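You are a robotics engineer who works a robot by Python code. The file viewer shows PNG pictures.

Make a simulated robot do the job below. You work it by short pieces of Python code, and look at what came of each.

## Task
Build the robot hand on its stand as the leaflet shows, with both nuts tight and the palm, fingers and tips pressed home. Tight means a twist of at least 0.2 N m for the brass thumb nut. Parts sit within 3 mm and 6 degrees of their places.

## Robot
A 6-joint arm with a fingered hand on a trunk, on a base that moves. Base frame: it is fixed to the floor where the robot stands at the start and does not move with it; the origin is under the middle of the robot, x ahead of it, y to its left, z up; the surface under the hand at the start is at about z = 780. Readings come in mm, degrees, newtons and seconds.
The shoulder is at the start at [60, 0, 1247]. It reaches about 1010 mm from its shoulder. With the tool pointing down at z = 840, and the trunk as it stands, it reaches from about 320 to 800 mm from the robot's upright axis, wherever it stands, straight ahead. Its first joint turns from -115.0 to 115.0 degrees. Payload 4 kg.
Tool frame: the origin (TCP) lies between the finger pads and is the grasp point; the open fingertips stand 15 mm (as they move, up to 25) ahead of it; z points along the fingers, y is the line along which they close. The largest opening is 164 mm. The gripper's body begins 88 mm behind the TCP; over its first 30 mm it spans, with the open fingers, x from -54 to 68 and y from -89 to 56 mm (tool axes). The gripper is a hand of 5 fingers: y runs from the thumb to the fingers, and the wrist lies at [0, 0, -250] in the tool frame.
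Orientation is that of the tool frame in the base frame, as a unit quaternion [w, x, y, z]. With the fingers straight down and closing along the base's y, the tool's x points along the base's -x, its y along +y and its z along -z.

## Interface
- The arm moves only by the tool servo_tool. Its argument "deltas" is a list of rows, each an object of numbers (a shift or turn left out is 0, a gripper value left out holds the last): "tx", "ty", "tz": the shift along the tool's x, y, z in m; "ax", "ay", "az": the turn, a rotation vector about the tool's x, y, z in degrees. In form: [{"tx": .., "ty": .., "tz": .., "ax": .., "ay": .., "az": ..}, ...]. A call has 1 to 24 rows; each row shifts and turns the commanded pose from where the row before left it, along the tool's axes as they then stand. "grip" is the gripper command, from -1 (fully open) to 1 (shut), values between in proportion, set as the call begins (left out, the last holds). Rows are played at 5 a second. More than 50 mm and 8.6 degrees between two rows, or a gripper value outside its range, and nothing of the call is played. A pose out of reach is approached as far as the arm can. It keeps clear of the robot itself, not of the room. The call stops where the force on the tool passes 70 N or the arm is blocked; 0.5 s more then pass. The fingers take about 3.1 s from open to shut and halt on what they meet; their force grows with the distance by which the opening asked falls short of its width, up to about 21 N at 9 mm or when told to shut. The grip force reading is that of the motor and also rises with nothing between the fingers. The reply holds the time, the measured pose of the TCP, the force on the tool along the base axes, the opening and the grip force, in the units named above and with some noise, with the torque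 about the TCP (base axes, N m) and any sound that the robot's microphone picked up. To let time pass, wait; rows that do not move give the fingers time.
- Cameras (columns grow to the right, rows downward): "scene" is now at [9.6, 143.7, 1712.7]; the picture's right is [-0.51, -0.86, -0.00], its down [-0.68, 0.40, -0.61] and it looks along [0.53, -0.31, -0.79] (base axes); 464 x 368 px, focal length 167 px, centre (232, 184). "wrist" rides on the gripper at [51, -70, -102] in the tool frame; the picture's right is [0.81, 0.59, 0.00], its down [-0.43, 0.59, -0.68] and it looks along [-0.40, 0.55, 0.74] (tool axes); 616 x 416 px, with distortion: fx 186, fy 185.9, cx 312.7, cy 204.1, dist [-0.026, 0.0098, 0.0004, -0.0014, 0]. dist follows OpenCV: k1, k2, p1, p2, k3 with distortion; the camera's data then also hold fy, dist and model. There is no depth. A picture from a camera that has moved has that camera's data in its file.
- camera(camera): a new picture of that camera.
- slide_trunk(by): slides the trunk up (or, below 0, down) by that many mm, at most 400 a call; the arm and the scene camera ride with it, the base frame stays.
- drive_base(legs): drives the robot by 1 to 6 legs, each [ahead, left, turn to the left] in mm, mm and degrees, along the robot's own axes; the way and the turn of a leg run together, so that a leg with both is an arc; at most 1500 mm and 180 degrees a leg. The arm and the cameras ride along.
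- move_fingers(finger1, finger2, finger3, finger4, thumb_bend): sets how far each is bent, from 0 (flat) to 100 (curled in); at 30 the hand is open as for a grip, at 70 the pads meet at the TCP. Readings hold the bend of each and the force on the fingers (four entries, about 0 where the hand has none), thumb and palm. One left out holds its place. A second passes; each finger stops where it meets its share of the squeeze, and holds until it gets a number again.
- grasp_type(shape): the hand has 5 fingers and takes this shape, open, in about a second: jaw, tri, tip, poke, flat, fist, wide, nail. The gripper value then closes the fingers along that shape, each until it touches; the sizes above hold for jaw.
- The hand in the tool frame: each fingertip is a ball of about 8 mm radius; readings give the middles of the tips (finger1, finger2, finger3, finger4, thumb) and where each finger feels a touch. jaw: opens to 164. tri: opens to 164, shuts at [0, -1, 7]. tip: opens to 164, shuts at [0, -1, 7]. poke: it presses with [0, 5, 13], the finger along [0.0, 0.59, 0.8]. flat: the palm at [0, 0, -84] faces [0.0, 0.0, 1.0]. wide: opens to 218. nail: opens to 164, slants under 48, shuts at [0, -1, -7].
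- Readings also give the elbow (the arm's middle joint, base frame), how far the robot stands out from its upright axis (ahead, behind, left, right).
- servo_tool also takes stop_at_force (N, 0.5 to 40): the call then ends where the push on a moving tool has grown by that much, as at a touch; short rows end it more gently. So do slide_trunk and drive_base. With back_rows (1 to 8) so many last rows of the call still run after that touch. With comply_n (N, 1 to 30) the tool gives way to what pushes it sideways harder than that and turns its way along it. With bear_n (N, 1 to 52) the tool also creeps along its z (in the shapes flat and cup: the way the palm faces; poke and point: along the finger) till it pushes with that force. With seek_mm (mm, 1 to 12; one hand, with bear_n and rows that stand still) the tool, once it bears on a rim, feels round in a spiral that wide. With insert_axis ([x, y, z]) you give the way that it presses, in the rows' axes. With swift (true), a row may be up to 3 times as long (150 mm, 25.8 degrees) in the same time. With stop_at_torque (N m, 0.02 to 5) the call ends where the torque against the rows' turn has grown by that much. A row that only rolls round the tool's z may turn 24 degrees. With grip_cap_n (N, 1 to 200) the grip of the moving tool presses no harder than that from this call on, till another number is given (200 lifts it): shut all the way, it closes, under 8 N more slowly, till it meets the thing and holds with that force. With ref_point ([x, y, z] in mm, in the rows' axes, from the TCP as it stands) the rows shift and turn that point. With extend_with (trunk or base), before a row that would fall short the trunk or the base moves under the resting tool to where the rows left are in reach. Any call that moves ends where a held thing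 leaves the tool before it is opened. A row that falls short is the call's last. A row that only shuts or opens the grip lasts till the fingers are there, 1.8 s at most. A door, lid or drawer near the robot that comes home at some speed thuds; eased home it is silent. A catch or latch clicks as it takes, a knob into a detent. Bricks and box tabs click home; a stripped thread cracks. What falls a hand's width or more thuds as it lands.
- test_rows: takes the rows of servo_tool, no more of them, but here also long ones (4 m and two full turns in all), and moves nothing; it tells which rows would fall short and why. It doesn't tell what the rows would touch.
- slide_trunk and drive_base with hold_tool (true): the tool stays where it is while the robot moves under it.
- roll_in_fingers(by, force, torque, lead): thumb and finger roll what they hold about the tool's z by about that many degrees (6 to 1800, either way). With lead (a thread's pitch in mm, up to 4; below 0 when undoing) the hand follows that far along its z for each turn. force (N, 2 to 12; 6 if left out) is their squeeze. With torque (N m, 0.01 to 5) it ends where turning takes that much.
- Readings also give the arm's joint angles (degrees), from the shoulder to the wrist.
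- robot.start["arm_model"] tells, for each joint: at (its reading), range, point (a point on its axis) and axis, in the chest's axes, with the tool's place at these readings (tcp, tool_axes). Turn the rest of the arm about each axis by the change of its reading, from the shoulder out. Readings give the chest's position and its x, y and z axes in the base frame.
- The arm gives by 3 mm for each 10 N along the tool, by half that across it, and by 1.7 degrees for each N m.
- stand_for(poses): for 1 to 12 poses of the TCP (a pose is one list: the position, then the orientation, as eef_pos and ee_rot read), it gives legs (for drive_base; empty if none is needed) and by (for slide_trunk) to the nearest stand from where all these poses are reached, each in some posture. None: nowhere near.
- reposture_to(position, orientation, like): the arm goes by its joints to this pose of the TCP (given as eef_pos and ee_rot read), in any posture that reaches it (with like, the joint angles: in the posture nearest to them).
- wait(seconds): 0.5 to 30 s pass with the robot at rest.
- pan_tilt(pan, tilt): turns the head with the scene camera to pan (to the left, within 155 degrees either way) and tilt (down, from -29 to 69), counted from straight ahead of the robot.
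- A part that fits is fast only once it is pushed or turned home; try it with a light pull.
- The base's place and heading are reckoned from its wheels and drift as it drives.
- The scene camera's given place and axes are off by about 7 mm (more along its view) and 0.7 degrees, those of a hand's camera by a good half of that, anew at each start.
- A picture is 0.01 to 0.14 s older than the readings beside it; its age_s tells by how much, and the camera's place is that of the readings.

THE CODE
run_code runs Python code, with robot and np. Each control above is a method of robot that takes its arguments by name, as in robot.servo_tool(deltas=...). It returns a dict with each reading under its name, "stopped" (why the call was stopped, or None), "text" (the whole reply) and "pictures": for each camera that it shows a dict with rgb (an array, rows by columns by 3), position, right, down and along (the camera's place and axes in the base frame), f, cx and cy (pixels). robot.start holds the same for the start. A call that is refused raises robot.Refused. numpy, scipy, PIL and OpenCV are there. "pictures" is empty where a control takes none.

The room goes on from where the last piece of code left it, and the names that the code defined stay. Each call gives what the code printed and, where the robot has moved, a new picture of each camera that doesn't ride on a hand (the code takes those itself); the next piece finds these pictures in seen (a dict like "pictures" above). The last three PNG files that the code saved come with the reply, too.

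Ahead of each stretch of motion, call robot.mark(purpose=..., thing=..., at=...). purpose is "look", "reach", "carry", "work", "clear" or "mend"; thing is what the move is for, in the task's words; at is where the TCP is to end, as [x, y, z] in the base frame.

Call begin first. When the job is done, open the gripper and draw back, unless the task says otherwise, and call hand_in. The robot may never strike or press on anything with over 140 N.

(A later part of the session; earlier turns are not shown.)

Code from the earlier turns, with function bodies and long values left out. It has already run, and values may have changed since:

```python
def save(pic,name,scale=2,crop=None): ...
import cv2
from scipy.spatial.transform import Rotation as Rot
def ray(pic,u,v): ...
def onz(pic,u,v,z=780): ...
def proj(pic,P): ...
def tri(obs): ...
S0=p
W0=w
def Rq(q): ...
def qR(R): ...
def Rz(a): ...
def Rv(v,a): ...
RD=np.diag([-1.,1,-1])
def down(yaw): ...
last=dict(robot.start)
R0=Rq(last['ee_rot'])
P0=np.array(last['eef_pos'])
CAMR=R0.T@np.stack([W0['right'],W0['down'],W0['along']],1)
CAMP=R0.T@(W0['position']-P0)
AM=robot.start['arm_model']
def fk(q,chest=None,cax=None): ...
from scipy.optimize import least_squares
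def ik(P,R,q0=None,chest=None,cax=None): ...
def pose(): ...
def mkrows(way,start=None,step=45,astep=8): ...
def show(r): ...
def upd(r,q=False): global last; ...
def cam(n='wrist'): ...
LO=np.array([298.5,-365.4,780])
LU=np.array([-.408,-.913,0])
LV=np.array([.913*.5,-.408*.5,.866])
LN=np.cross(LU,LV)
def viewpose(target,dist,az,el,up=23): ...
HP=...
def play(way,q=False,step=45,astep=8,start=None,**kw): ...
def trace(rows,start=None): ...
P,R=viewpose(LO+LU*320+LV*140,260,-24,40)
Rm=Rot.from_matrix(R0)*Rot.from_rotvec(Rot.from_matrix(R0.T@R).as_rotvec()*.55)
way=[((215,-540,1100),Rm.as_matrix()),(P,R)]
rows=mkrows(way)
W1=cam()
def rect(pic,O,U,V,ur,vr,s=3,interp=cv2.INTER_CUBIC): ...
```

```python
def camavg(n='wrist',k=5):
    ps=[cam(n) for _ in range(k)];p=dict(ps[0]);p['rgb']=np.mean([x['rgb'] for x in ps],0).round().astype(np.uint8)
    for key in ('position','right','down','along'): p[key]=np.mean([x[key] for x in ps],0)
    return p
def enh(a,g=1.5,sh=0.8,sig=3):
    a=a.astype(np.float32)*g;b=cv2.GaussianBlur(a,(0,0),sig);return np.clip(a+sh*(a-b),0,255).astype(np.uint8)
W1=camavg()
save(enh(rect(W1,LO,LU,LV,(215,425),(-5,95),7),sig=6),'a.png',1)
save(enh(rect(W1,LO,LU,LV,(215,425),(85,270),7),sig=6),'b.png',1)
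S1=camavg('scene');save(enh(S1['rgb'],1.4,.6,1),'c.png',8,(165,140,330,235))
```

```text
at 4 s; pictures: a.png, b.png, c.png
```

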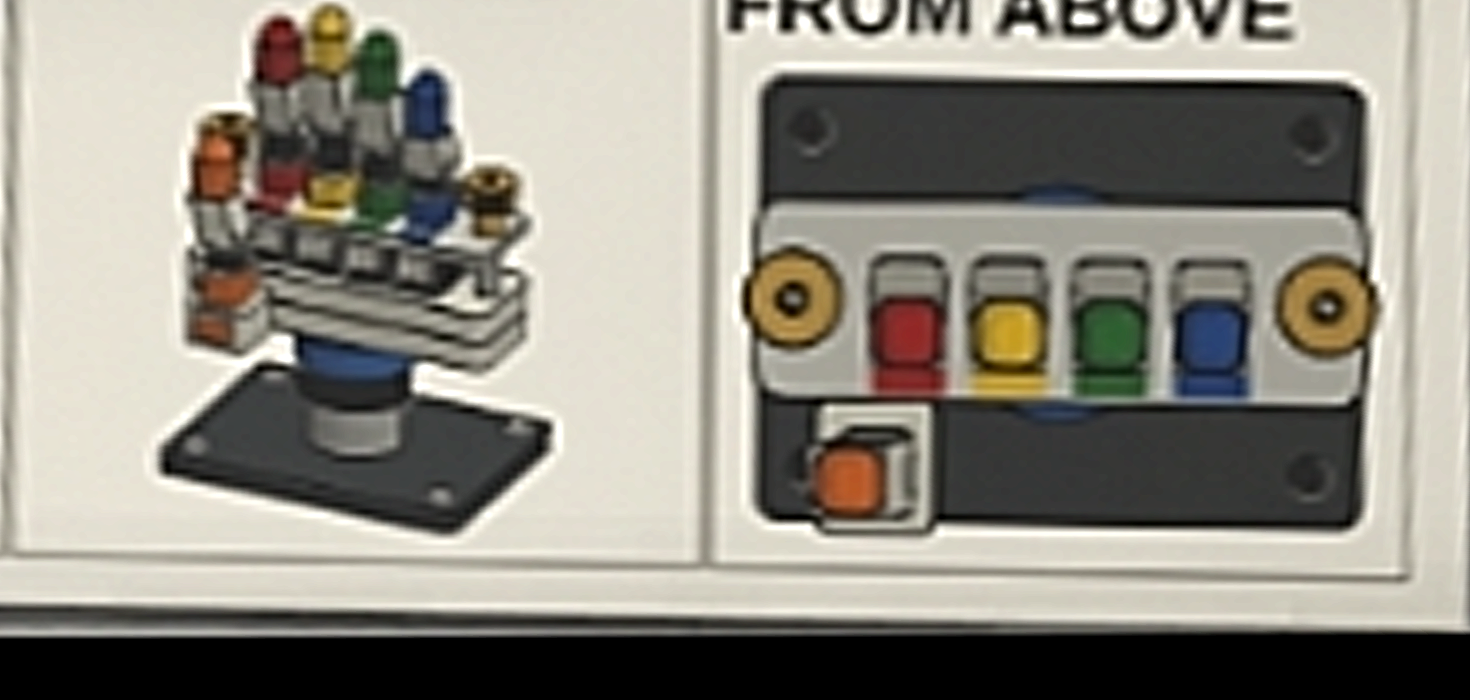

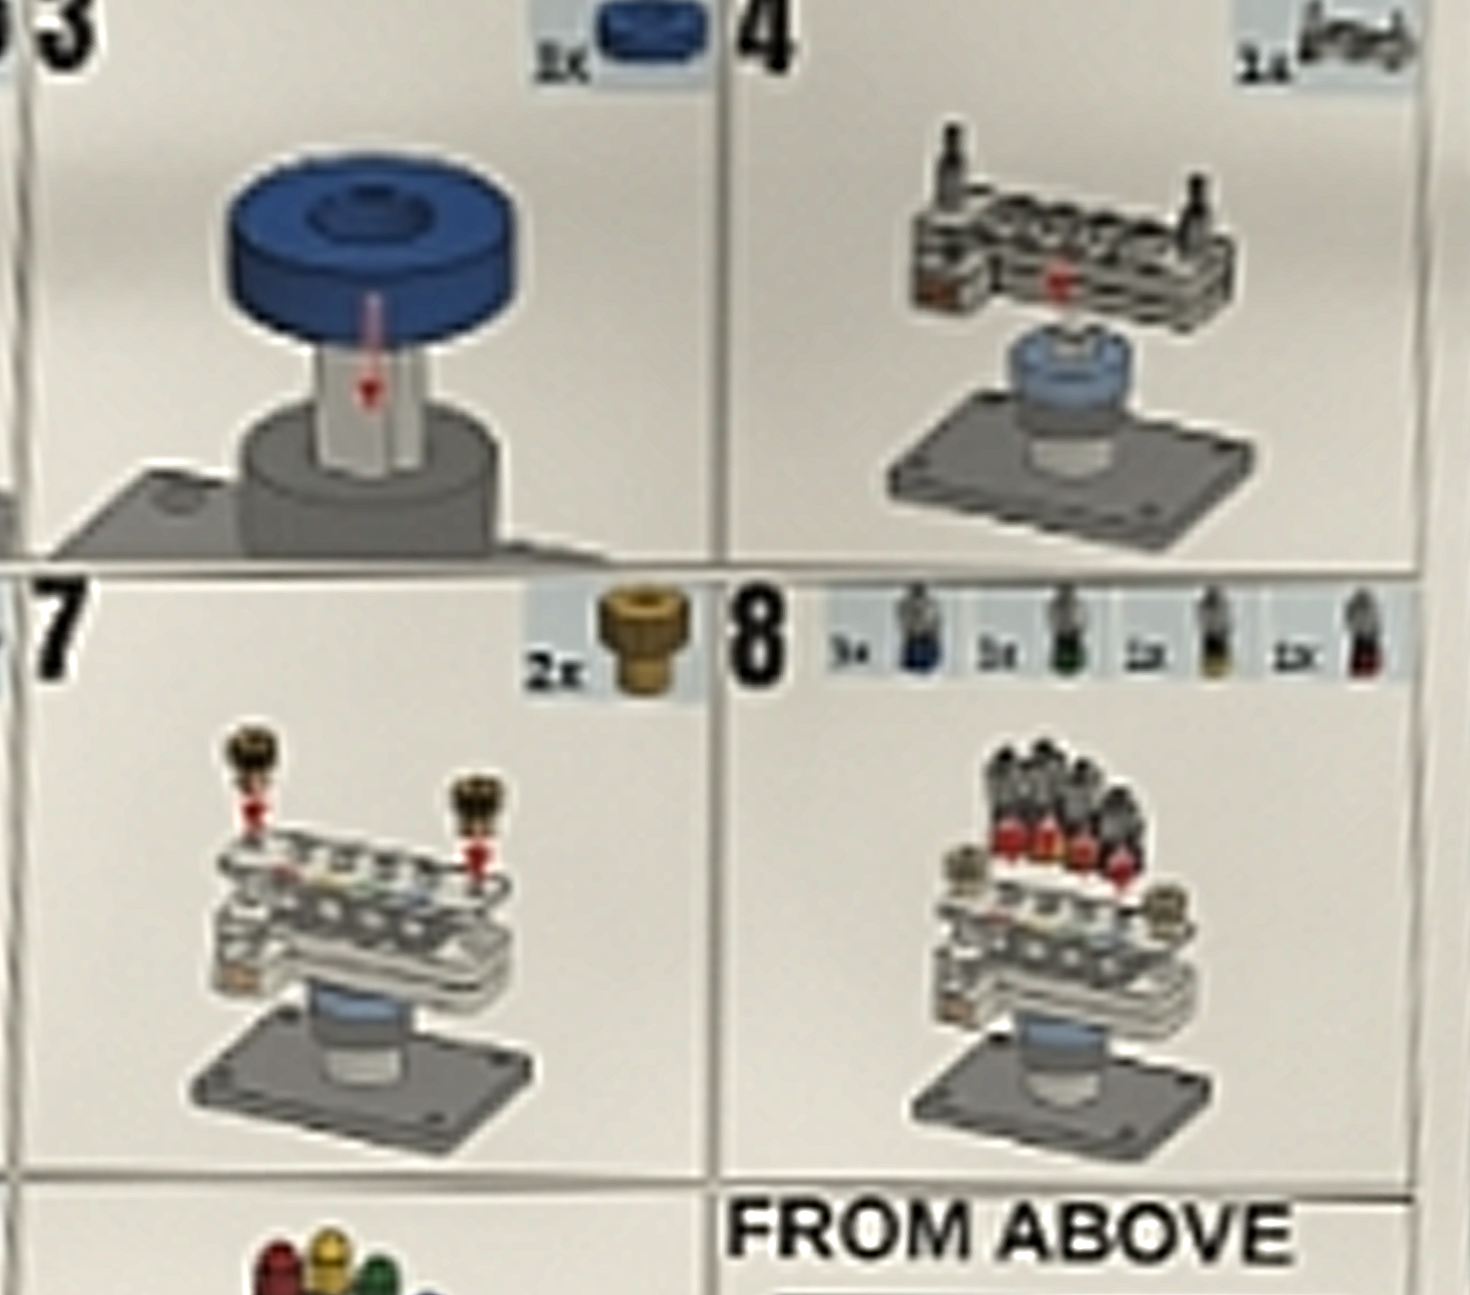

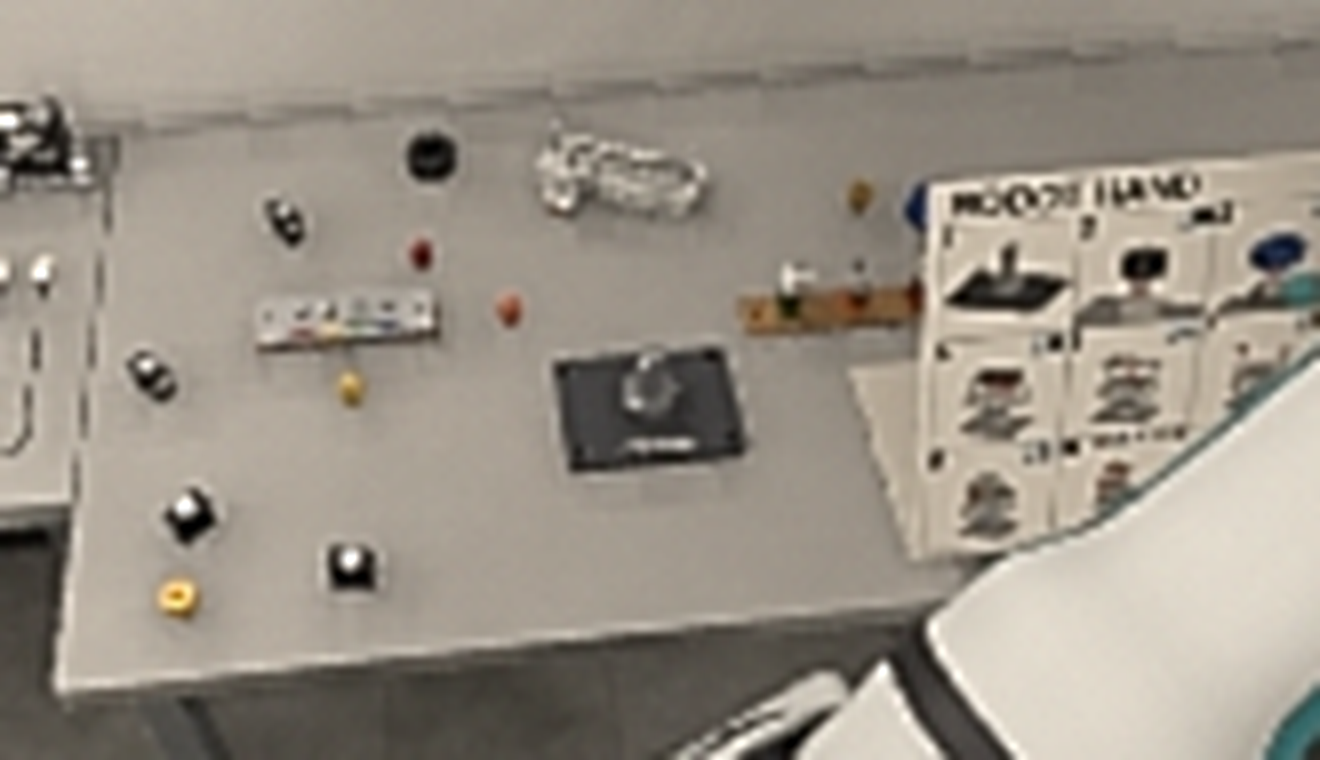

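```python
P,R=viewpose(LO+LU*125+LV*120,215,-24,38,up=20)
t=HP@R.T+P;print(P,((t-LO)@LN).min(),t[:,2].min(),ik(P,R))
ft=np.array(last['fingertips']);print(ft,((ft@R.T+P-LO)@LN))
```

```text
[ 260.6 -487.5  969.7] 22.701643929037484 920.71371145827 (array([  78.3,   32. ,    0. ,  119.7,   68. ,   25.3, -152.3]), 0.0)
[[ 113.4  -35.6  -10.7]
 [  70.3   95.5  -10.7]
 [ -69.5   95.4  -11.9]
 [-113.2  -36.9   -9.9]
 [   0.5 -117.6  -12.5]] [139.5  72.4  31.6  71.6 141.2]
at 4 s; pictures: none, as the robot has not moved
```

```python
P,R=viewpose(LO+LU*125+LV*120,222,-24,38,up=20)
robot.mark(purpose='look',thing='leaflet',at=[float(x) for x in P])
play([(P,R)])
W2=camavg()
save(np.rot90(W2['rgb'],2),'a.png',2)
save(enh(rect(W2,LO,LU,LV,(15,235),(-5,185),7),1.4,.6,sig=6),'b.png',1)
save(enh(rect(W2,LO,LU,LV,(15,235),(165,280),6),1.4,.6,sig=6),'c.png',1)
```

```text
{'time': 5.2, 'stopped': None, 'eef_pos': [254.6, -483.9, 972.4], 'ft_force': [0.3, -0.4, -0.3], 'torque': [-0.02, -0.01, 0.03], 'opening': 217.8, 'gripper_force': 0.0, 'finger forces': [0.1, 0.1, 0.1, 0.0, 0.1, 0.0], 'joint angles': [79.1, 31.0, 0.0, 120.9, 68.3, 25.5, -153.1]}
at 5 s; pictures: scene, a.png, b.png, c.png
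```

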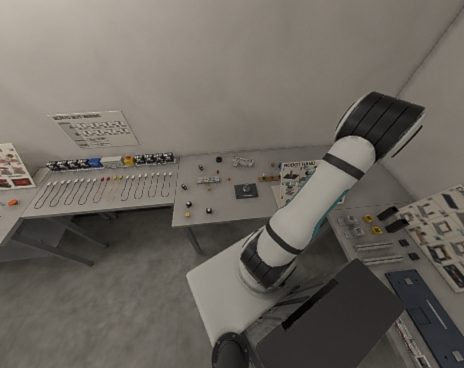

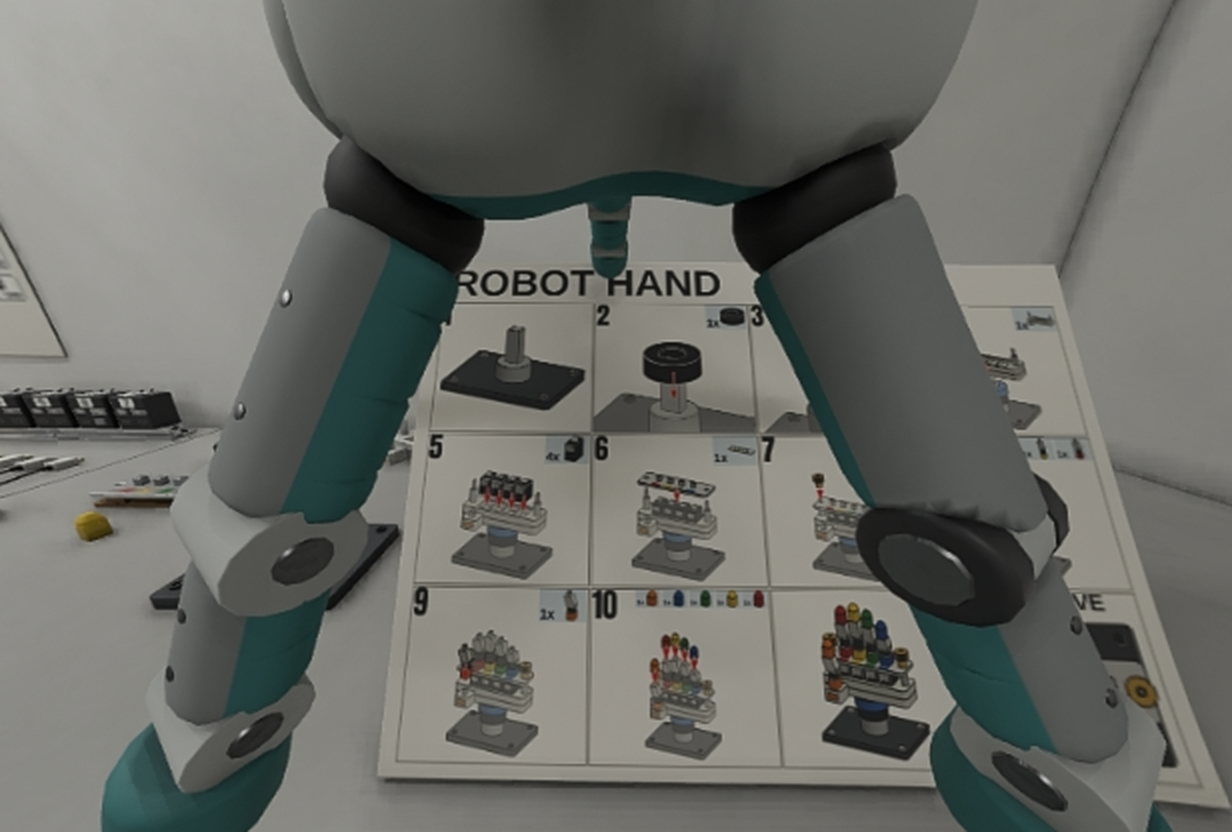

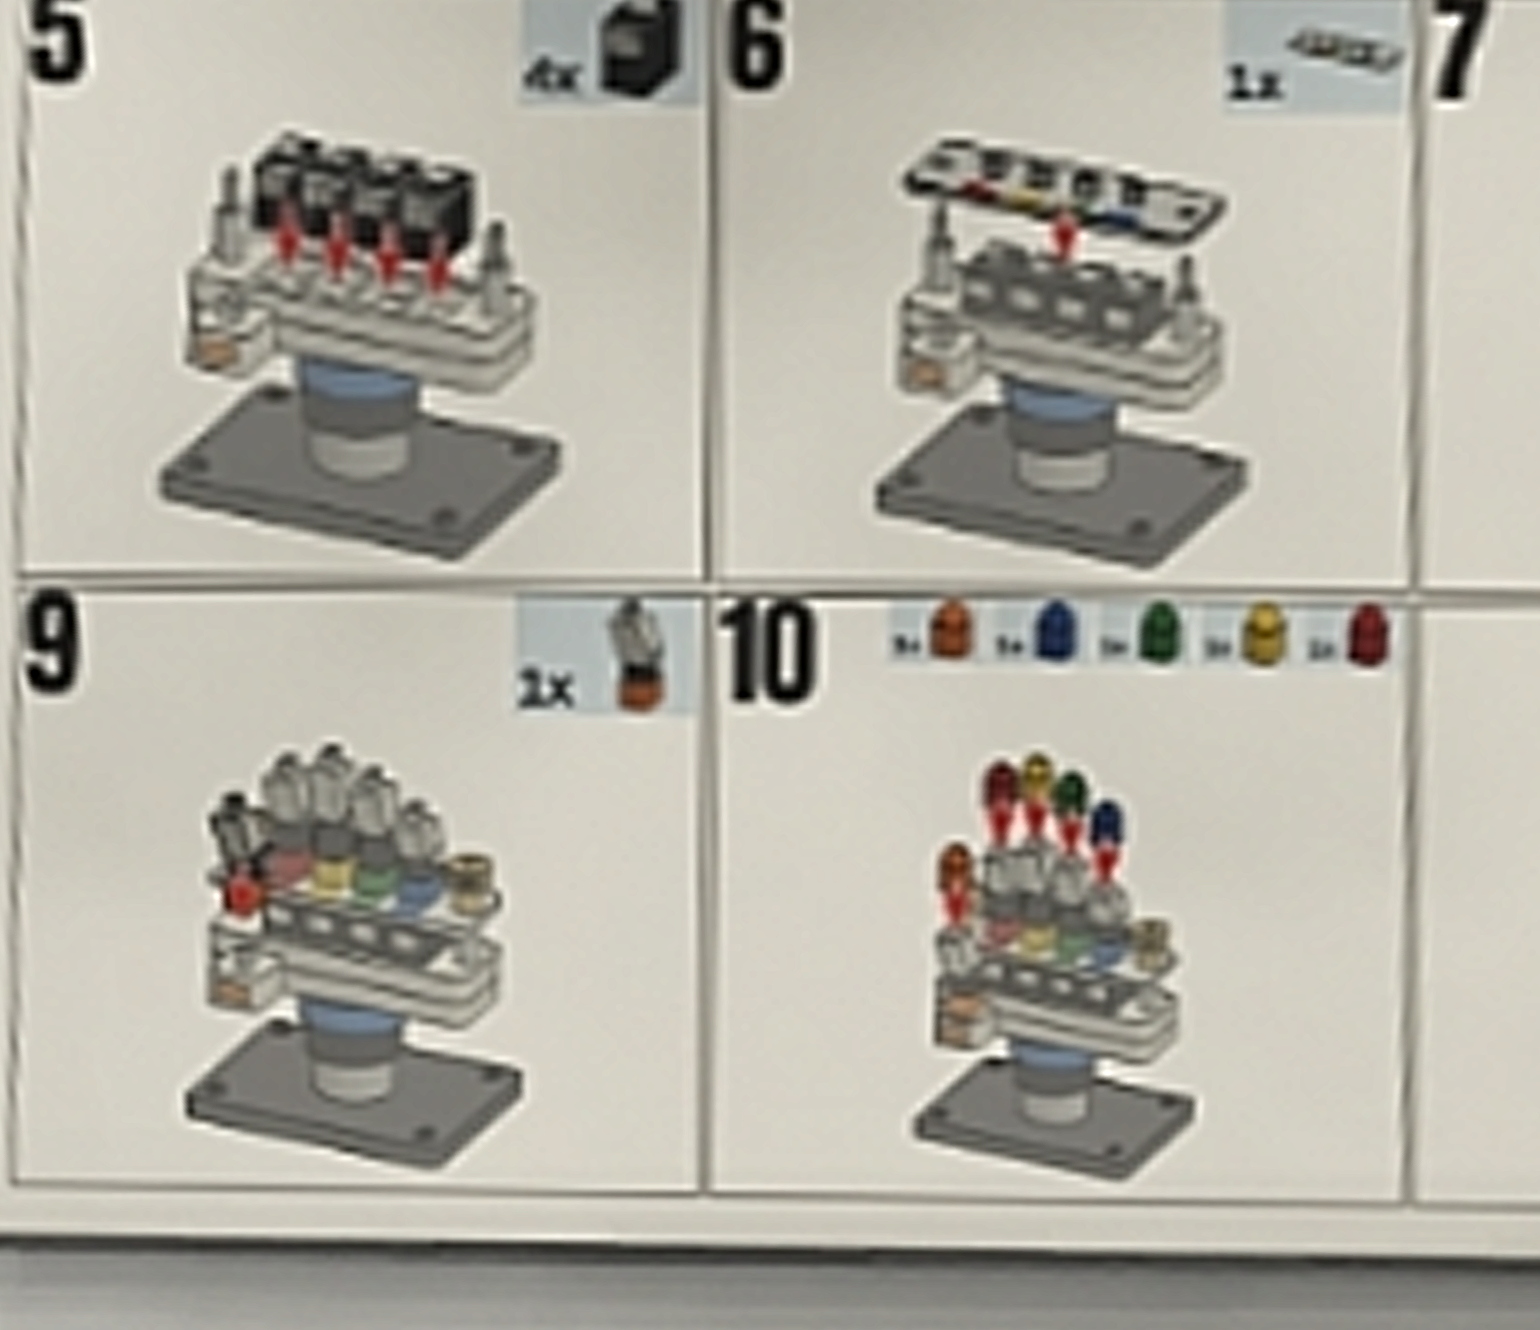

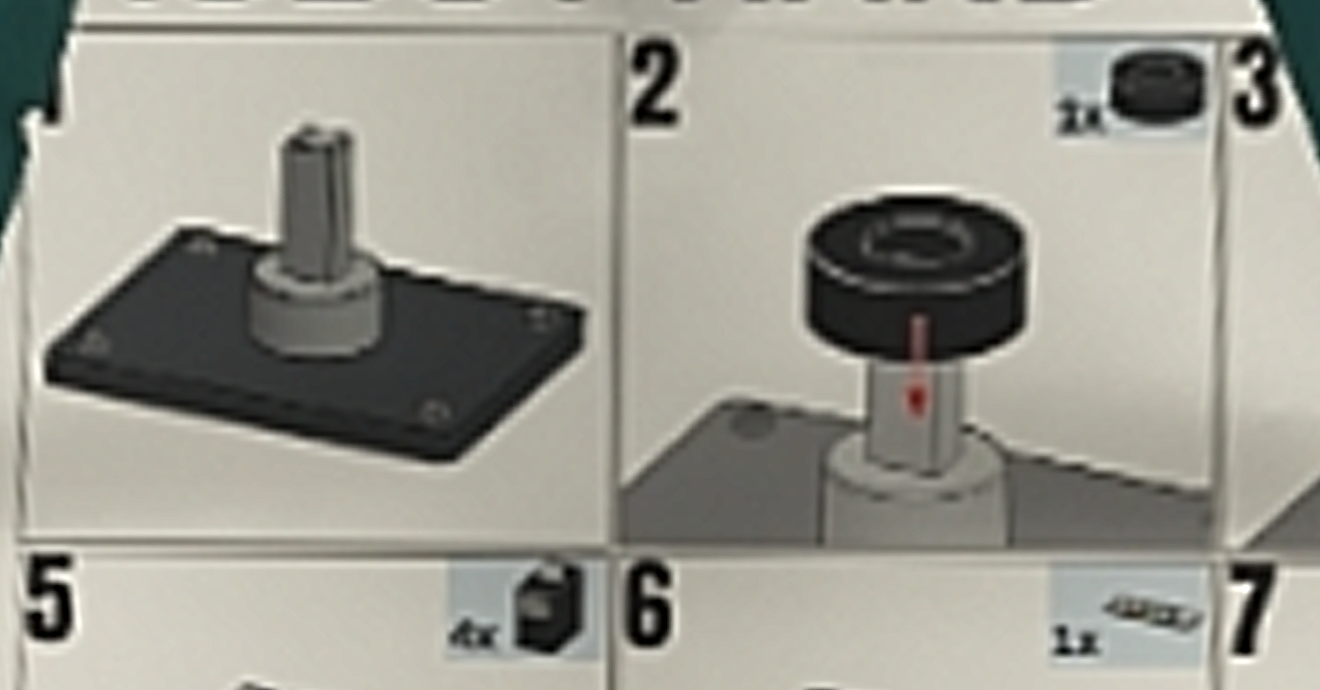

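```python
XT=np.array([.904,-.428,0]);YT=np.array([.428,.904,0])
def T(P): return np.array([P@XT,P@YT,P[2]])
for n,(u,v,z) in dict(legL=(600,760,0),legLtop=(560,686,740),legR=(905,762,0),legRtop=(985,672,740),chestFL=(562,822,1147),chestFR=(775,690,1147),rtc=(980,637,780),rte=(1046,778,780),rte2=(1240,1090,780)).items():
    P=onz(S0,u/3,v/3,z);print(n,P,T(P))
save(enh(W0['rgb'],1.8,.3),'a.png',3,(300,0,616,300))
save(enh(S1['rgb'],1.8,.3),'b.png',5,(150,190,400,368))
```

```text
legL [568.8 176.9   0. ] [438.5 403.4   0. ]
legLtop [501.1 173.4 740. ] [378.8 371.2 740. ]
legR [  54.3 -675.9    0. ] [ 338.3 -587.8    0. ]
legRtop [  80. -594.  740.] [ 326.5 -502.7  740. ]
chestFL [ 158.9  212.1 1147. ] [  52.9  259.8 1147. ]
chestFR [ 161.5  -54.6 1147. ] [ 169.4   19.7 1147. ]
rtc [ 135.1 -617.9  780. ] [ 386.6 -500.8  780. ]
rte [-111.2 -494.5  780. ] [ 111.1 -494.7  780. ]
rte2 [-479.7 -378.7  780. ] [-271.5 -547.7  780. ]
at 5 s; pictures: a.png, b.png
```

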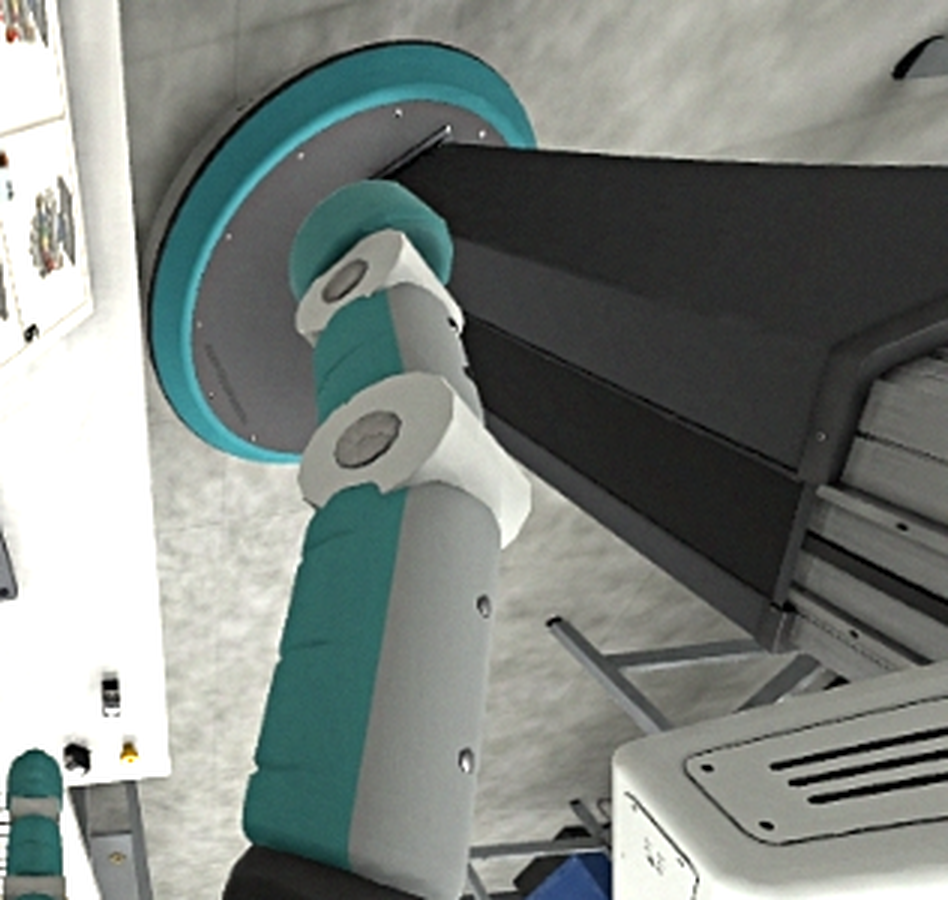

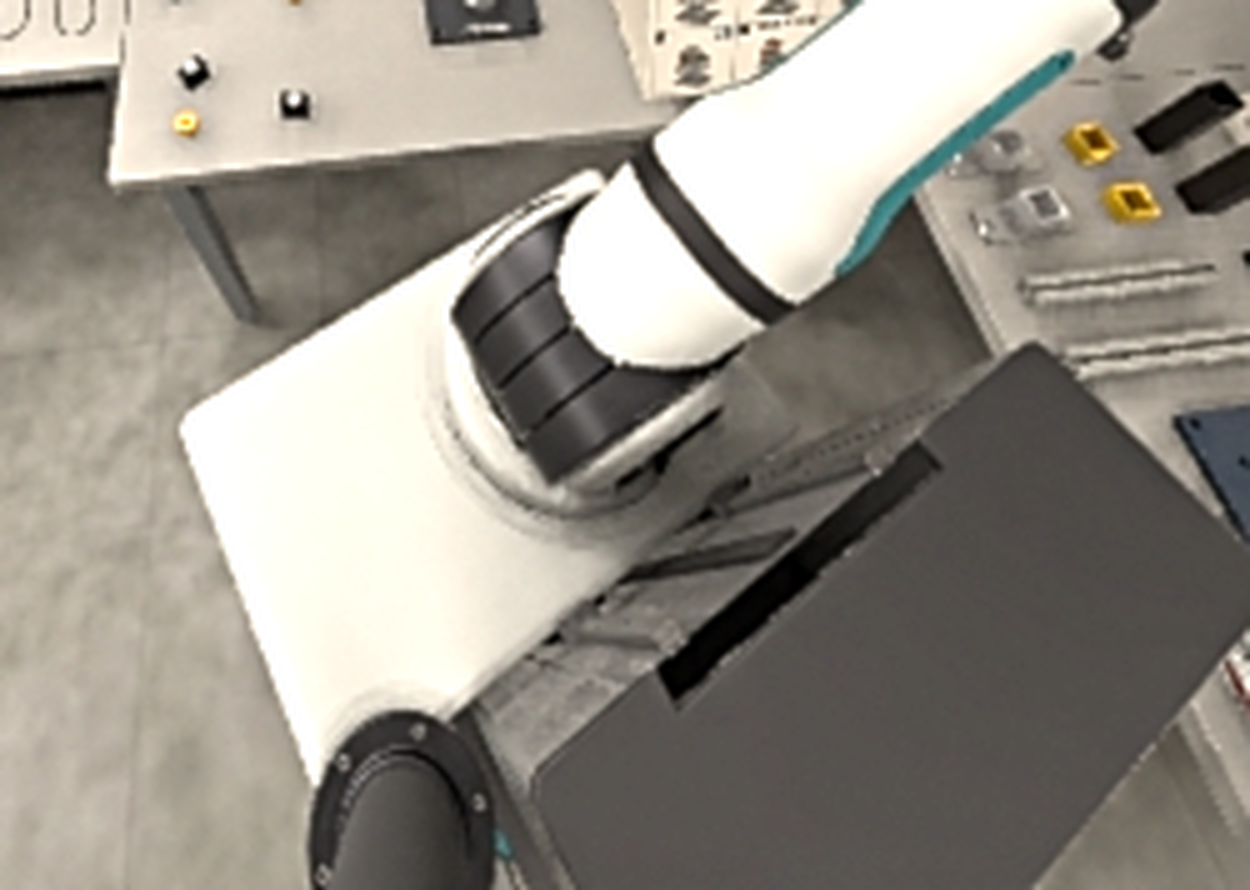

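```python
way=[((385,-20,975),down(-90))]
rows=mkrows(way)
for p_,r_ in trace(rows)[:6]:
    t=HP@r_.T+p_; m=(t-LO)@LU>-30; print(p_,round(((t-LO)@LN)[m].min()) if m.any() else None)
print(robot.test_rows(deltas=rows)['text'])
robot.mark(purpose='reach',thing='black ring',at=[385,-20,975])
play(way)
W3=camavg();S3=camavg('scene')
r=upd(robot.drive_base(legs=[[158,-55,-25]]));print(r['robot x, y, heading'],r['chest position'],r['stands out'])
W4=camavg();S4=camavg('scene')
save(np.rot90(W3['rgb'],2),'a.png',2);save(np.rot90(W4['rgb'],2),'b.png',2)
```

```text
[ 266.5 -441.7  972.6] 33
[ 278.3 -399.6  972.9] 35
[ 290.2 -357.4  973.1] 38
[ 302.  -315.2  973.3] 87
[ 313.9 -273.   973.6] 94
[ 325.7 -230.9  973.8] 110
would fall short: row 7 (row 7: joint 3 at its end (1 is at the shoulder); short by 23.0 mm and 1.0 degrees; another posture of the arm reaches the last pose; with extend_with the robot looks for a place from which the rows are in reach)
fingertips at the last pose, as now bent (base frame): [[347.0, 92.0, 987.0], [478.0, 49.0, 987.0], [478.0, -91.0, 988.0], [347.0, -134.0, 988.0], [266.0, -21.0, 989.0]]
{'time': 7.3, 'stopped': None, 'eef_pos': [339.6, -192.5, 974.5], 'ft_force': [0.2, -0.3, -0.2], 'torque': [0.01, -0.01, 0.01], 'opening': 217.8, 'gripper_force': 0.1, 'finger forces': [0.1, 0.0, 0.0, 0.0, 0.0, 0.0], 'joint angles': [35.7, 12.2, 0.0, 146.6, 7.2, 11.0, -47.0]}
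{'time': 15.2, 'stopped': None, 'eef_pos': [367.8, -406.3, 973.6], 'ft_force': [-0.4, 0.0, -0.2], 'torque': [-0.02, 0.04, 0.05], 'opening': 217.7, 'gripper_force': 0.0, 'finger forces': [0.0, 0.0, 0.3, 0.0, 0.0, 0.1], 'joint angles': [35.7, 12.2, 0.0, 146.6, 7.3, 11.0, -47.2]}
[140.6, -86.3, -24.9] [143.0, -87.6, 1246.8] [451.0, 352.0, 319.0, 319.0]
at 15 s; pictures: scene, a.png, b.png
```

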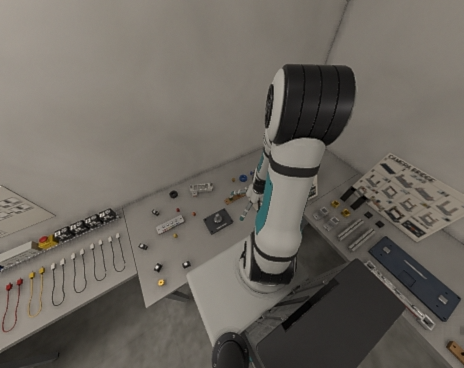

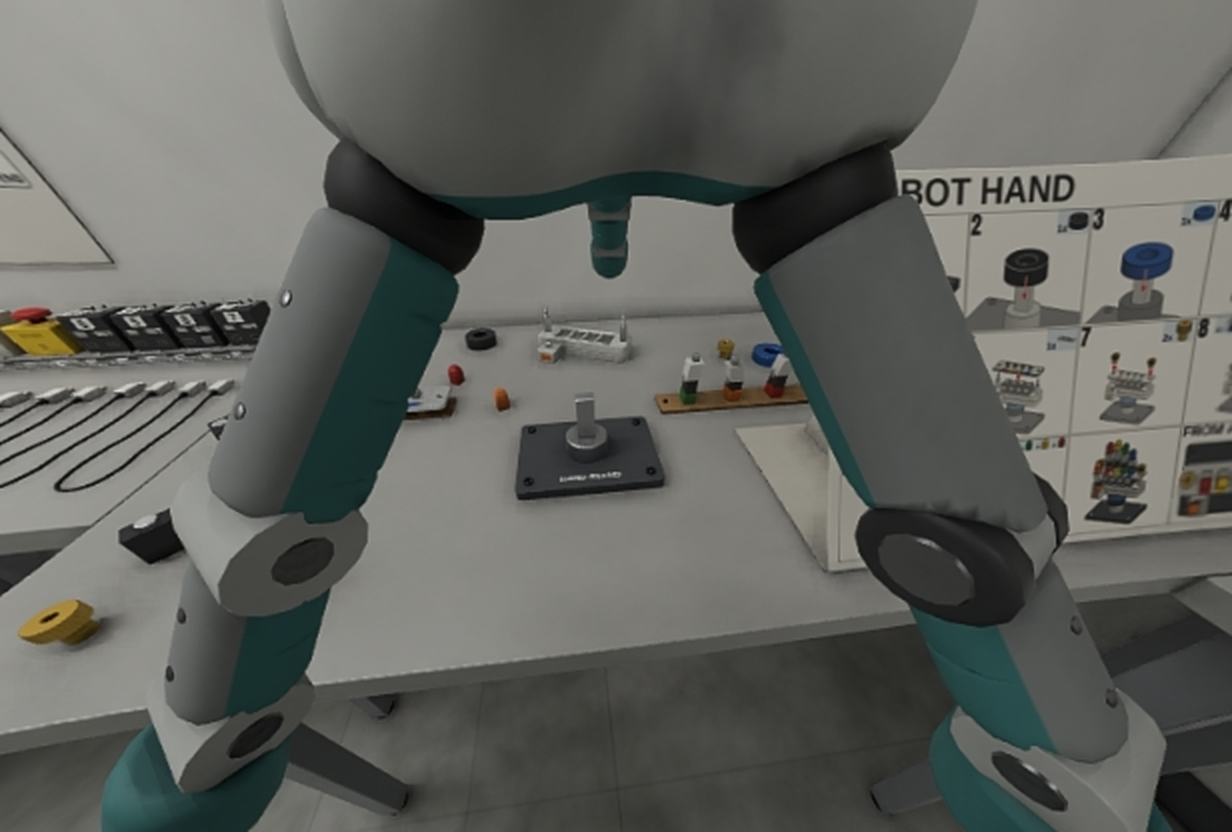

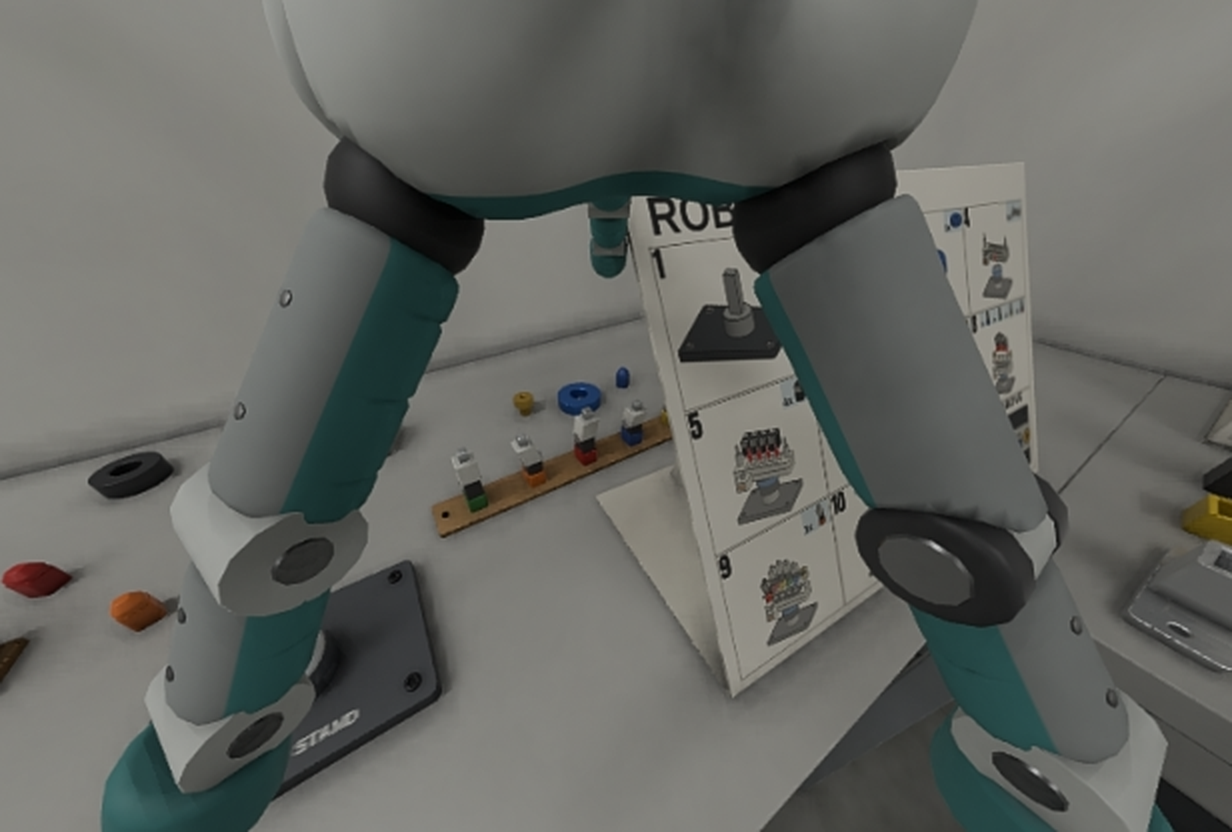

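```python
P,R=pose();ft=np.array(last['fingertips'])@R.T+P
for f in ft: print(f,'u,v,n',np.array([(f-LO)@LU,(f-LO)@LV,(f-LO)@LN]))
print(r['text'])
print('BL W3',onz(W3,616-831/2,416-571/2),'W4',onz(W4,616-733/2,416-697/2))
print('foot W3',onz(W3,616-735/2,416-430/2),'W4',onz(W4,616-597/2,416-497/2))
print('rack W3',onz(W3,616-661/2,416-411/2,783),'W4',onz(W4,616-441/2,416-535/2,783))
print('stand W3',onz(W3,616-663/2,416-488/2),'W4',onz(W4,616-440/2,416-698/2))
save(enh(rect(W4,LO,LU,LV,(-60,460),(-40,340),2)),'a.png',1)
save(enh(rect(W3,LO,LU,LV,(-60,460),(-40,340),2)),'b.png',1)
save(enh(S4['rgb'],1.4,.6,1),'c.png',6,(120,150,340,310))
```

```text
[ 373.8 -287.3  967.7] u,v,n [-102.1  181.    61.9]
[ 480.3 -371.7  991.7] u,v,n [-68.4 267.6 -40.1]
[ 430.7 -501.1 1005.3] u,v,n [ 69.9 283.1 -39.8]
[ 292.3 -497.7  988.8] u,v,n [123.3 205.   62.6]
[ 257.4 -364.2  968.1] u,v,n [ 15.7 143.9 127. ]
time: 15.2
eef_pos: [367.8, -406.3, 973.6]
ee_rot: [0.09, 0.818, 0.568, 0.003]
ft_force: [-0.4, 0.0, -0.2]
torque: [-0.02, 0.04, 0.05]
opening: 217.7
gripper_force: 0.0
shape: wide
bend: [0.0, 0.0, 0.0, 0.0, 0.0]
finger forces: [0.0, 0.0, 0.3, 0.0, 0.0, 0.1]
fingertips: [[113.4, -35.6, -10.7], [70.3, 95.5, -10.7], [-68.9, 95.3, -10.8], [-113.2, -36.9, -9.9], [0.5, -117.6, -12.5]]
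touch: [-, -, [-67.4, 79.8, -34.5], -, -]
joint angles: [35.7, 12.2, 0.0, 146.6, 7.3, 11.0, -47.2]
elbow: [252.2, -210.2, 1584.9]
trunk travel left (down, up): [-775.0, 215.0]
robot x, y, heading: [140.6, -86.3, -24.9]
stands out: [451.0, 352.0, 319.0, 319.0]
chest position: [143.0, -87.6, 1246.8]
chest axes: [[0.9066, -0.422, -0.0006], [0.422, 0.9066, -0.0004], [0.0007, 0.0001, 1.0]]
head pan, tilt: [-30.7, 52.3]
BL W3 [ 299.2 -379.   780. ] W4 [ 291.1 -428.3  780. ]
foot W3 [ 472.5 -453.1  780. ] W4 [ 458.5 -519.   780. ]
rack W3 [ 548.4 -399.4  783. ] W4 [ 547.7 -403.6  783. ]
stand W3 [ 444.1 -320.4  780. ] W4 [ 445.7 -324.9  780. ]
at 15 s; pictures: a.png, b.png, c.png
```

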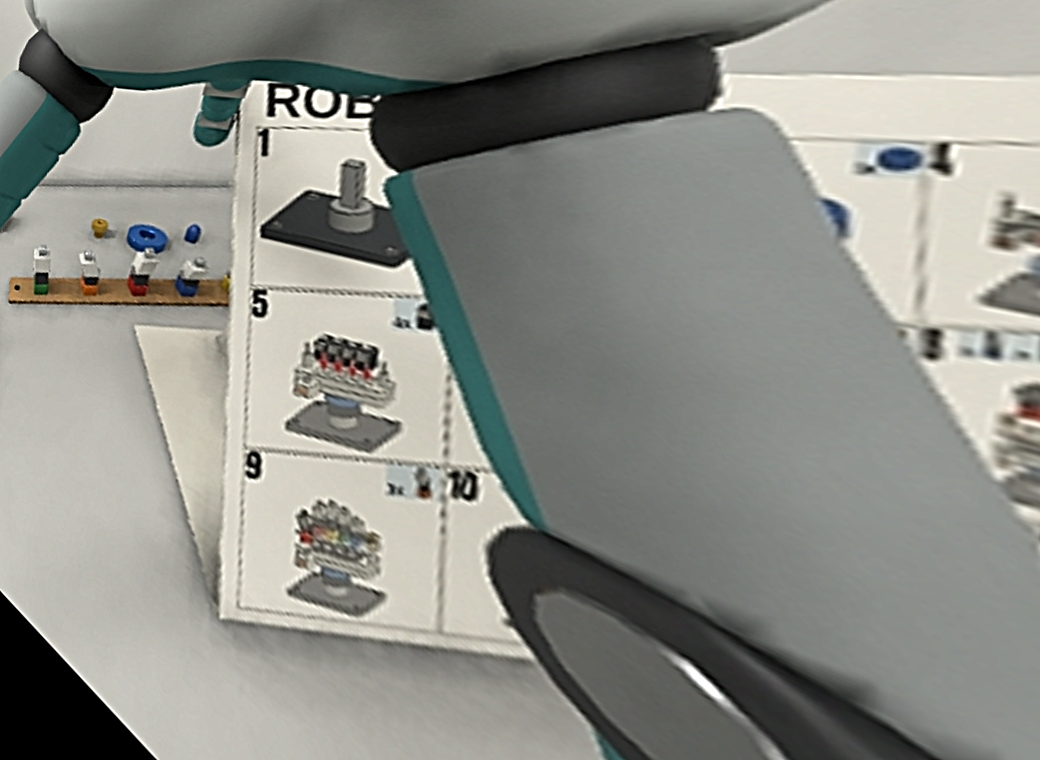

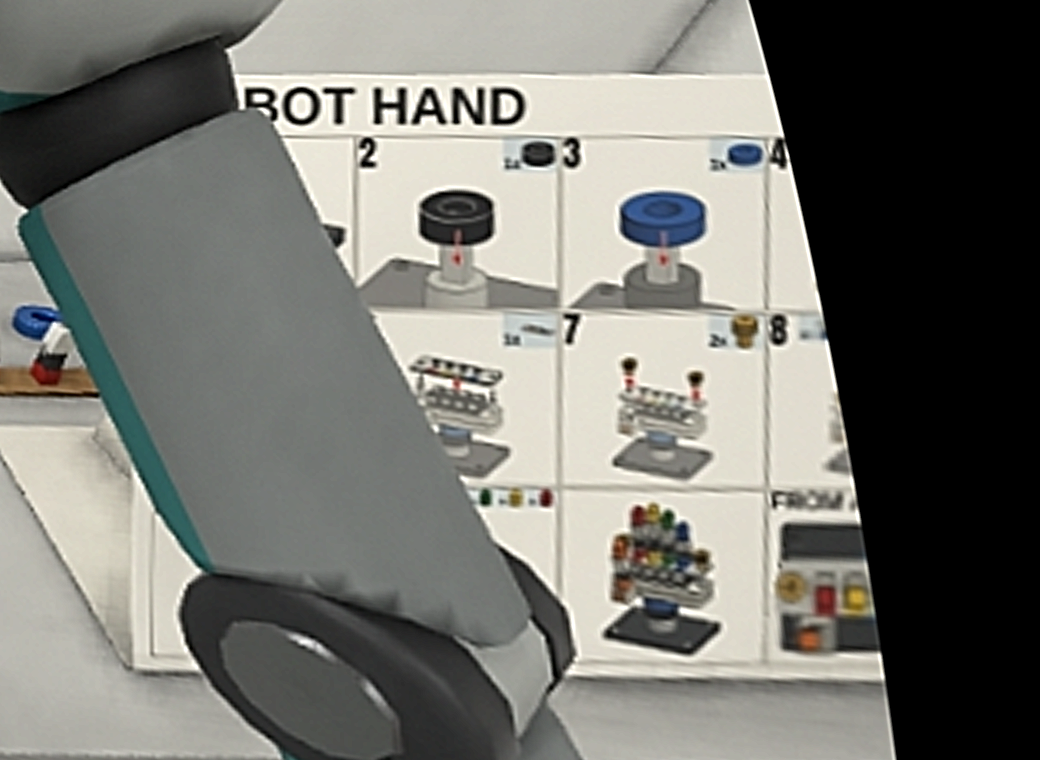

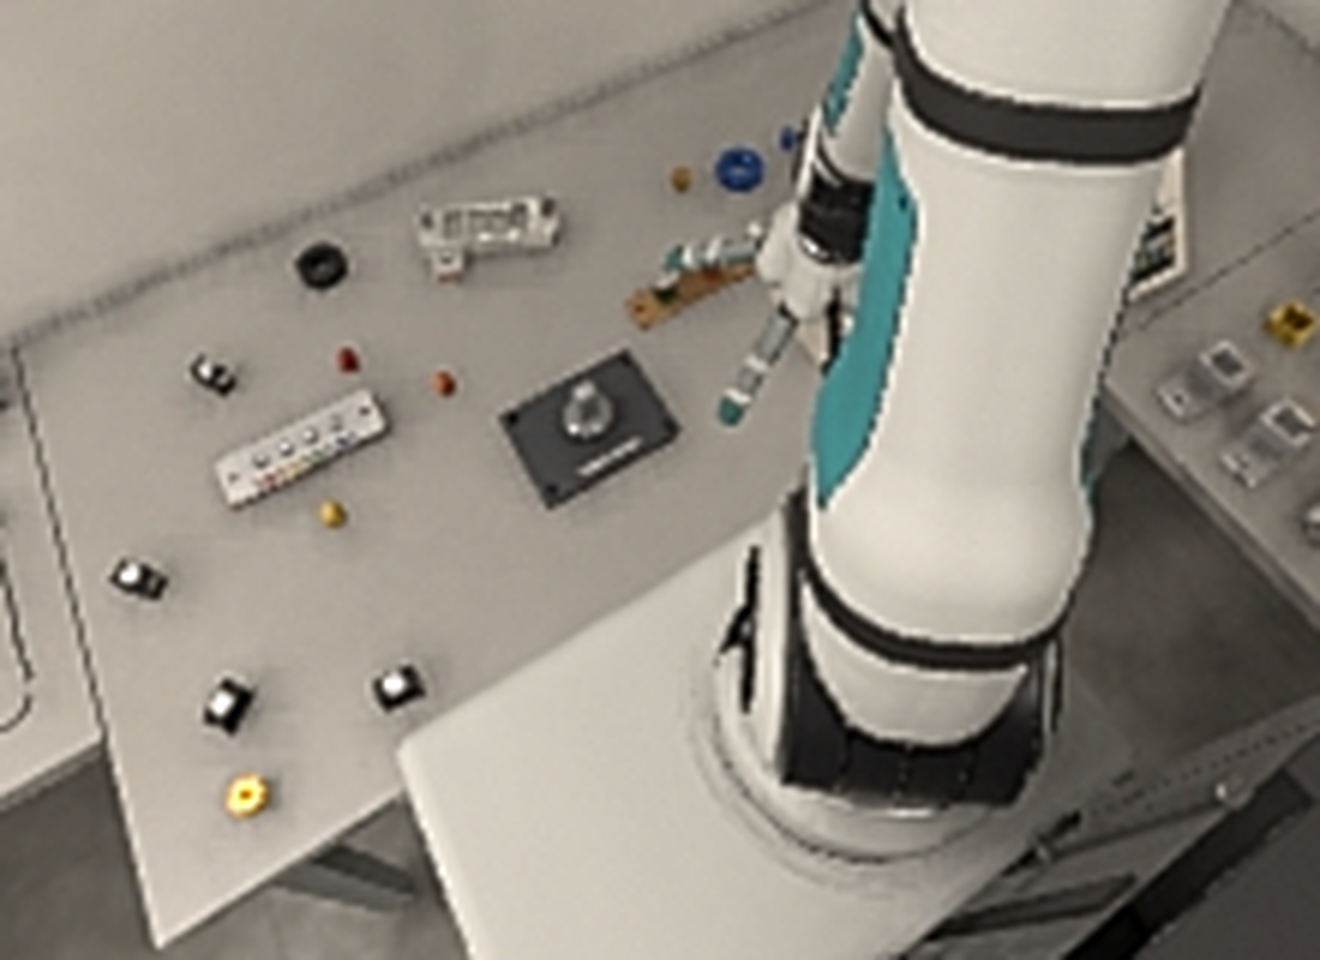

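```python
def rp(u,v,s=2): return (615.5-(u+.5)/s+0,415.5-(v+.5)/s+0)   # from the turned, enlarged picture to pixels
def leafpts(x,W=415,H=298,lean=30):
    a=np.radians(x[2]);u=np.array([np.cos(a),np.sin(a),0]);b=np.array([-u[1],u[0],0]);v=b*np.sin(np.radians(lean))+np.array([0,0,np.cos(np.radians(lean))])
    O=np.array([x[0],x[1],780.]);return dict(BL=O,BR=O+W*u,TL=O+H*v,TR=O+W*u+H*v,FL=O+188*b),u,v
def fitleaf(obs,x0):
    s=least_squares(lambda x:np.concatenate([proj(p,leafpts(x)[0][k])[0]-np.array(uv) for p,k,uv in obs]),x0);return s.x,s.fun
xb,f=fitleaf([(W3,'BL',rp(831,571)),(W3,'FL',rp(735,430)),(W2,'BL',rp(378,779)),(W2,'TR',rp(1058,265)),(W1,'TL',rp(201,340)),(W1,'TR',rp(752,342)),(W1,'BR',rp(793,829))],[298,-370,-114]);print(xb,f)
xa,f=fitleaf([(W4,'BL',rp(733,697)),(W4,'FL',rp(597,497)),(W4,'TR',rp(1025,163))],[290,-428,-118]);print(xa,f)
La,ua,va=leafpts(xa);Lb,ub,vb=leafpts(xb);print(La,Lb)
print(proj(S4,La['BR'])*6-np.array([720,900]))
def frame(y,z):
    z=np.array(z,float);z/=np.linalg.norm(z);y=np.array(y,float);y-=z*(y@z);y/=np.linalg.norm(y);return np.stack([np.cross(y,z),y,z],1)
ba=np.array([-ua[1],ua[0],0])
for tilt in (0,10,15,20,30):
    z=-(ba*np.sin(np.radians(tilt))+np.array([0,0,np.cos(np.radians(tilt))]));R=frame(ba,z)
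    G=La['TL']+ua*45-va*20
    print(tilt,G,ik(G,R),ik(G-z*45,R))
```

```text
[ 299.6 -377.  -114.7] [ 1.7  0.3 -0.6  0.6 -3.9 -2.3  5.3 -4.1 -1.7 -5.1  0.6 -3.7 -0.2 -4.6]
[ 290.4 -427.7 -119.1] [ 0.3 -0.1 -0.9 -0.   0.2 -2.6]
{'BL': array([ 290.4, -427.7,  780. ]), 'BR': array([  88.7, -790.4,  780. ]), 'TL': array([ 420.6, -500.1, 1038.1]), 'TR': array([ 219. , -862.8, 1038.1]), 'FL': array([ 454.7, -519. ,  780. ])} {'BL': array([ 299.6, -377. ,  780. ]), 'BR': array([ 126.3, -754. ,  780. ]), 'TL': array([ 435. , -439.2, 1038.1]), 'TR': array([ 261.7, -816.3, 1038.1]), 'FL': array([ 470.4, -455.4,  780. ])}
[[1183.2  278.4]]
0 [ 390.  -534.5 1020.8] (array([ 40.5,  23.3,   0. , 116.8,   0.1,  39.9, -36.4]), 0.0) (array([ 40.5,  18.3,   0. , 115.9,   0.1,  45.8, -36.4]), 0.0)
10 [ 390.  -534.5 1020.8] (array([ 37.5,  28. ,   0. , 109.9,  -7. ,  50.8, -28.6]), 0.0) (array([ 37.1,  24.2,   0. , 107.8,  -6.4,  56.6, -29. ]), 0.0)
15 [ 390.  -534.5 1020.8] (array([ 36.3,  30.7,   0. , 106.2,  -9.5,  56.3, -26. ]), 0.0) (array([ 35.6,  27.6,   0. , 103.5,  -8.7,  62.1, -26.5]), 0.0)
20 [ 390.  -534.5 1020.8] (array([ 35.1,  33.5,   0. , 102.6, -11.5,  61.8, -23.9]), 0.0) (array([ 34.2,  31.1,   0. ,  99.2, -10.7,  67.6, -24.5]), 0.0)
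30 [ 390.  -534.5 1020.8] (array([ 33. ,  39.7,   0. ,  95. , -14.6,  72.7, -21.1]), 0.0) (array([ 32. ,  38.5,   0. ,  90.2, -13.7,  78.6, -21.8]), 0.0)
at 15 s; pictures: none, as the robot has not moved
```

```python
def play(way,q=False,step=45,astep=8,start=None,pre=0,post=0,**kw):
    rows=[{'tx':0.}]*pre+mkrows(way,step=step,astep=astep,start=start)+[{'tx':0.}]*post
    assert len(rows)<=24,len(rows)
    t=robot.test_rows(deltas=rows)['text']
    if 'every row is in reach' not in t: raise RuntimeError(t)
    r=upd(robot.servo_tool(deltas=rows,**kw),q)
    if r['stopped'] and 'stop_at_force' not in kw and 'bear_n' not in kw and 'stop_at_torque' not in kw: raise RuntimeError(r['text'])
    return r
def gv(op): return float(np.clip(1-op/82,-1,1))
def mark(p,t,at): robot.mark(purpose=p,thing=t,at=[float(x) for x in at])
P,R=pose()
tilt=24;zl=-(ba*np.sin(np.radians(tilt))+np.array([0,0,np.cos(np.radians(tilt))]));RL=frame(ba,zl)
G=La['TL']+ua*45-va*16
mark('mend','leaflet',G)
Rm=(Rot.from_matrix(R)*Rot.from_rotvec(Rot.from_matrix(R.T@RL).as_rotvec()*.3)).as_matrix()
play([(P-ua*25+[0,0,25],R),(P-ua*20+ba*40+[0,0,125],Rm)])
upd(robot.grasp_type(shape='tip'));print(last['fingertips'])
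play([(G-zl*65,RL)],grip=gv(60))
print(last['fingertips'],last['bend'])
W5=camavg();save(np.rot90(W5['rgb'],2),'a.png',2)
```

```text
Traceback (most recent call last):
  File "code15", line 17, in <module>
    play([(P-ua*25+[0,0,25],R),(P-ua*20+ba*40+[0,0,125],Rm)])
    ~~~~^^^^^^^^^^^^^^^^^^^^^^^^^^^^^^^^^^^^^^^^^^^^^^^^^^^^^
  File "code15", line 6, in play
    if 'every row is in reach' not in t: raise RuntimeError(t)
                                         ^^^^^^^^^^^^^^^^^^^^^
RuntimeError: would fall short: row 1 (row 1: joint 3 at its end (1 is at the shoulder); short by 30.0 mm and 0.0 degrees; another posture of the arm reaches the last pose; with extend_with the robot looks for a place from which the rows are in reach)
fingertips at the last pose, as now bent (base frame): [[424.0, -289.0, 1105.0], [527.0, -380.0, 1105.0], [474.0, -508.0, 1113.0], [335.0, -497.0, 1118.0], [305.0, -361.0, 1115.0]]
at 15 s; pictures: scene
```

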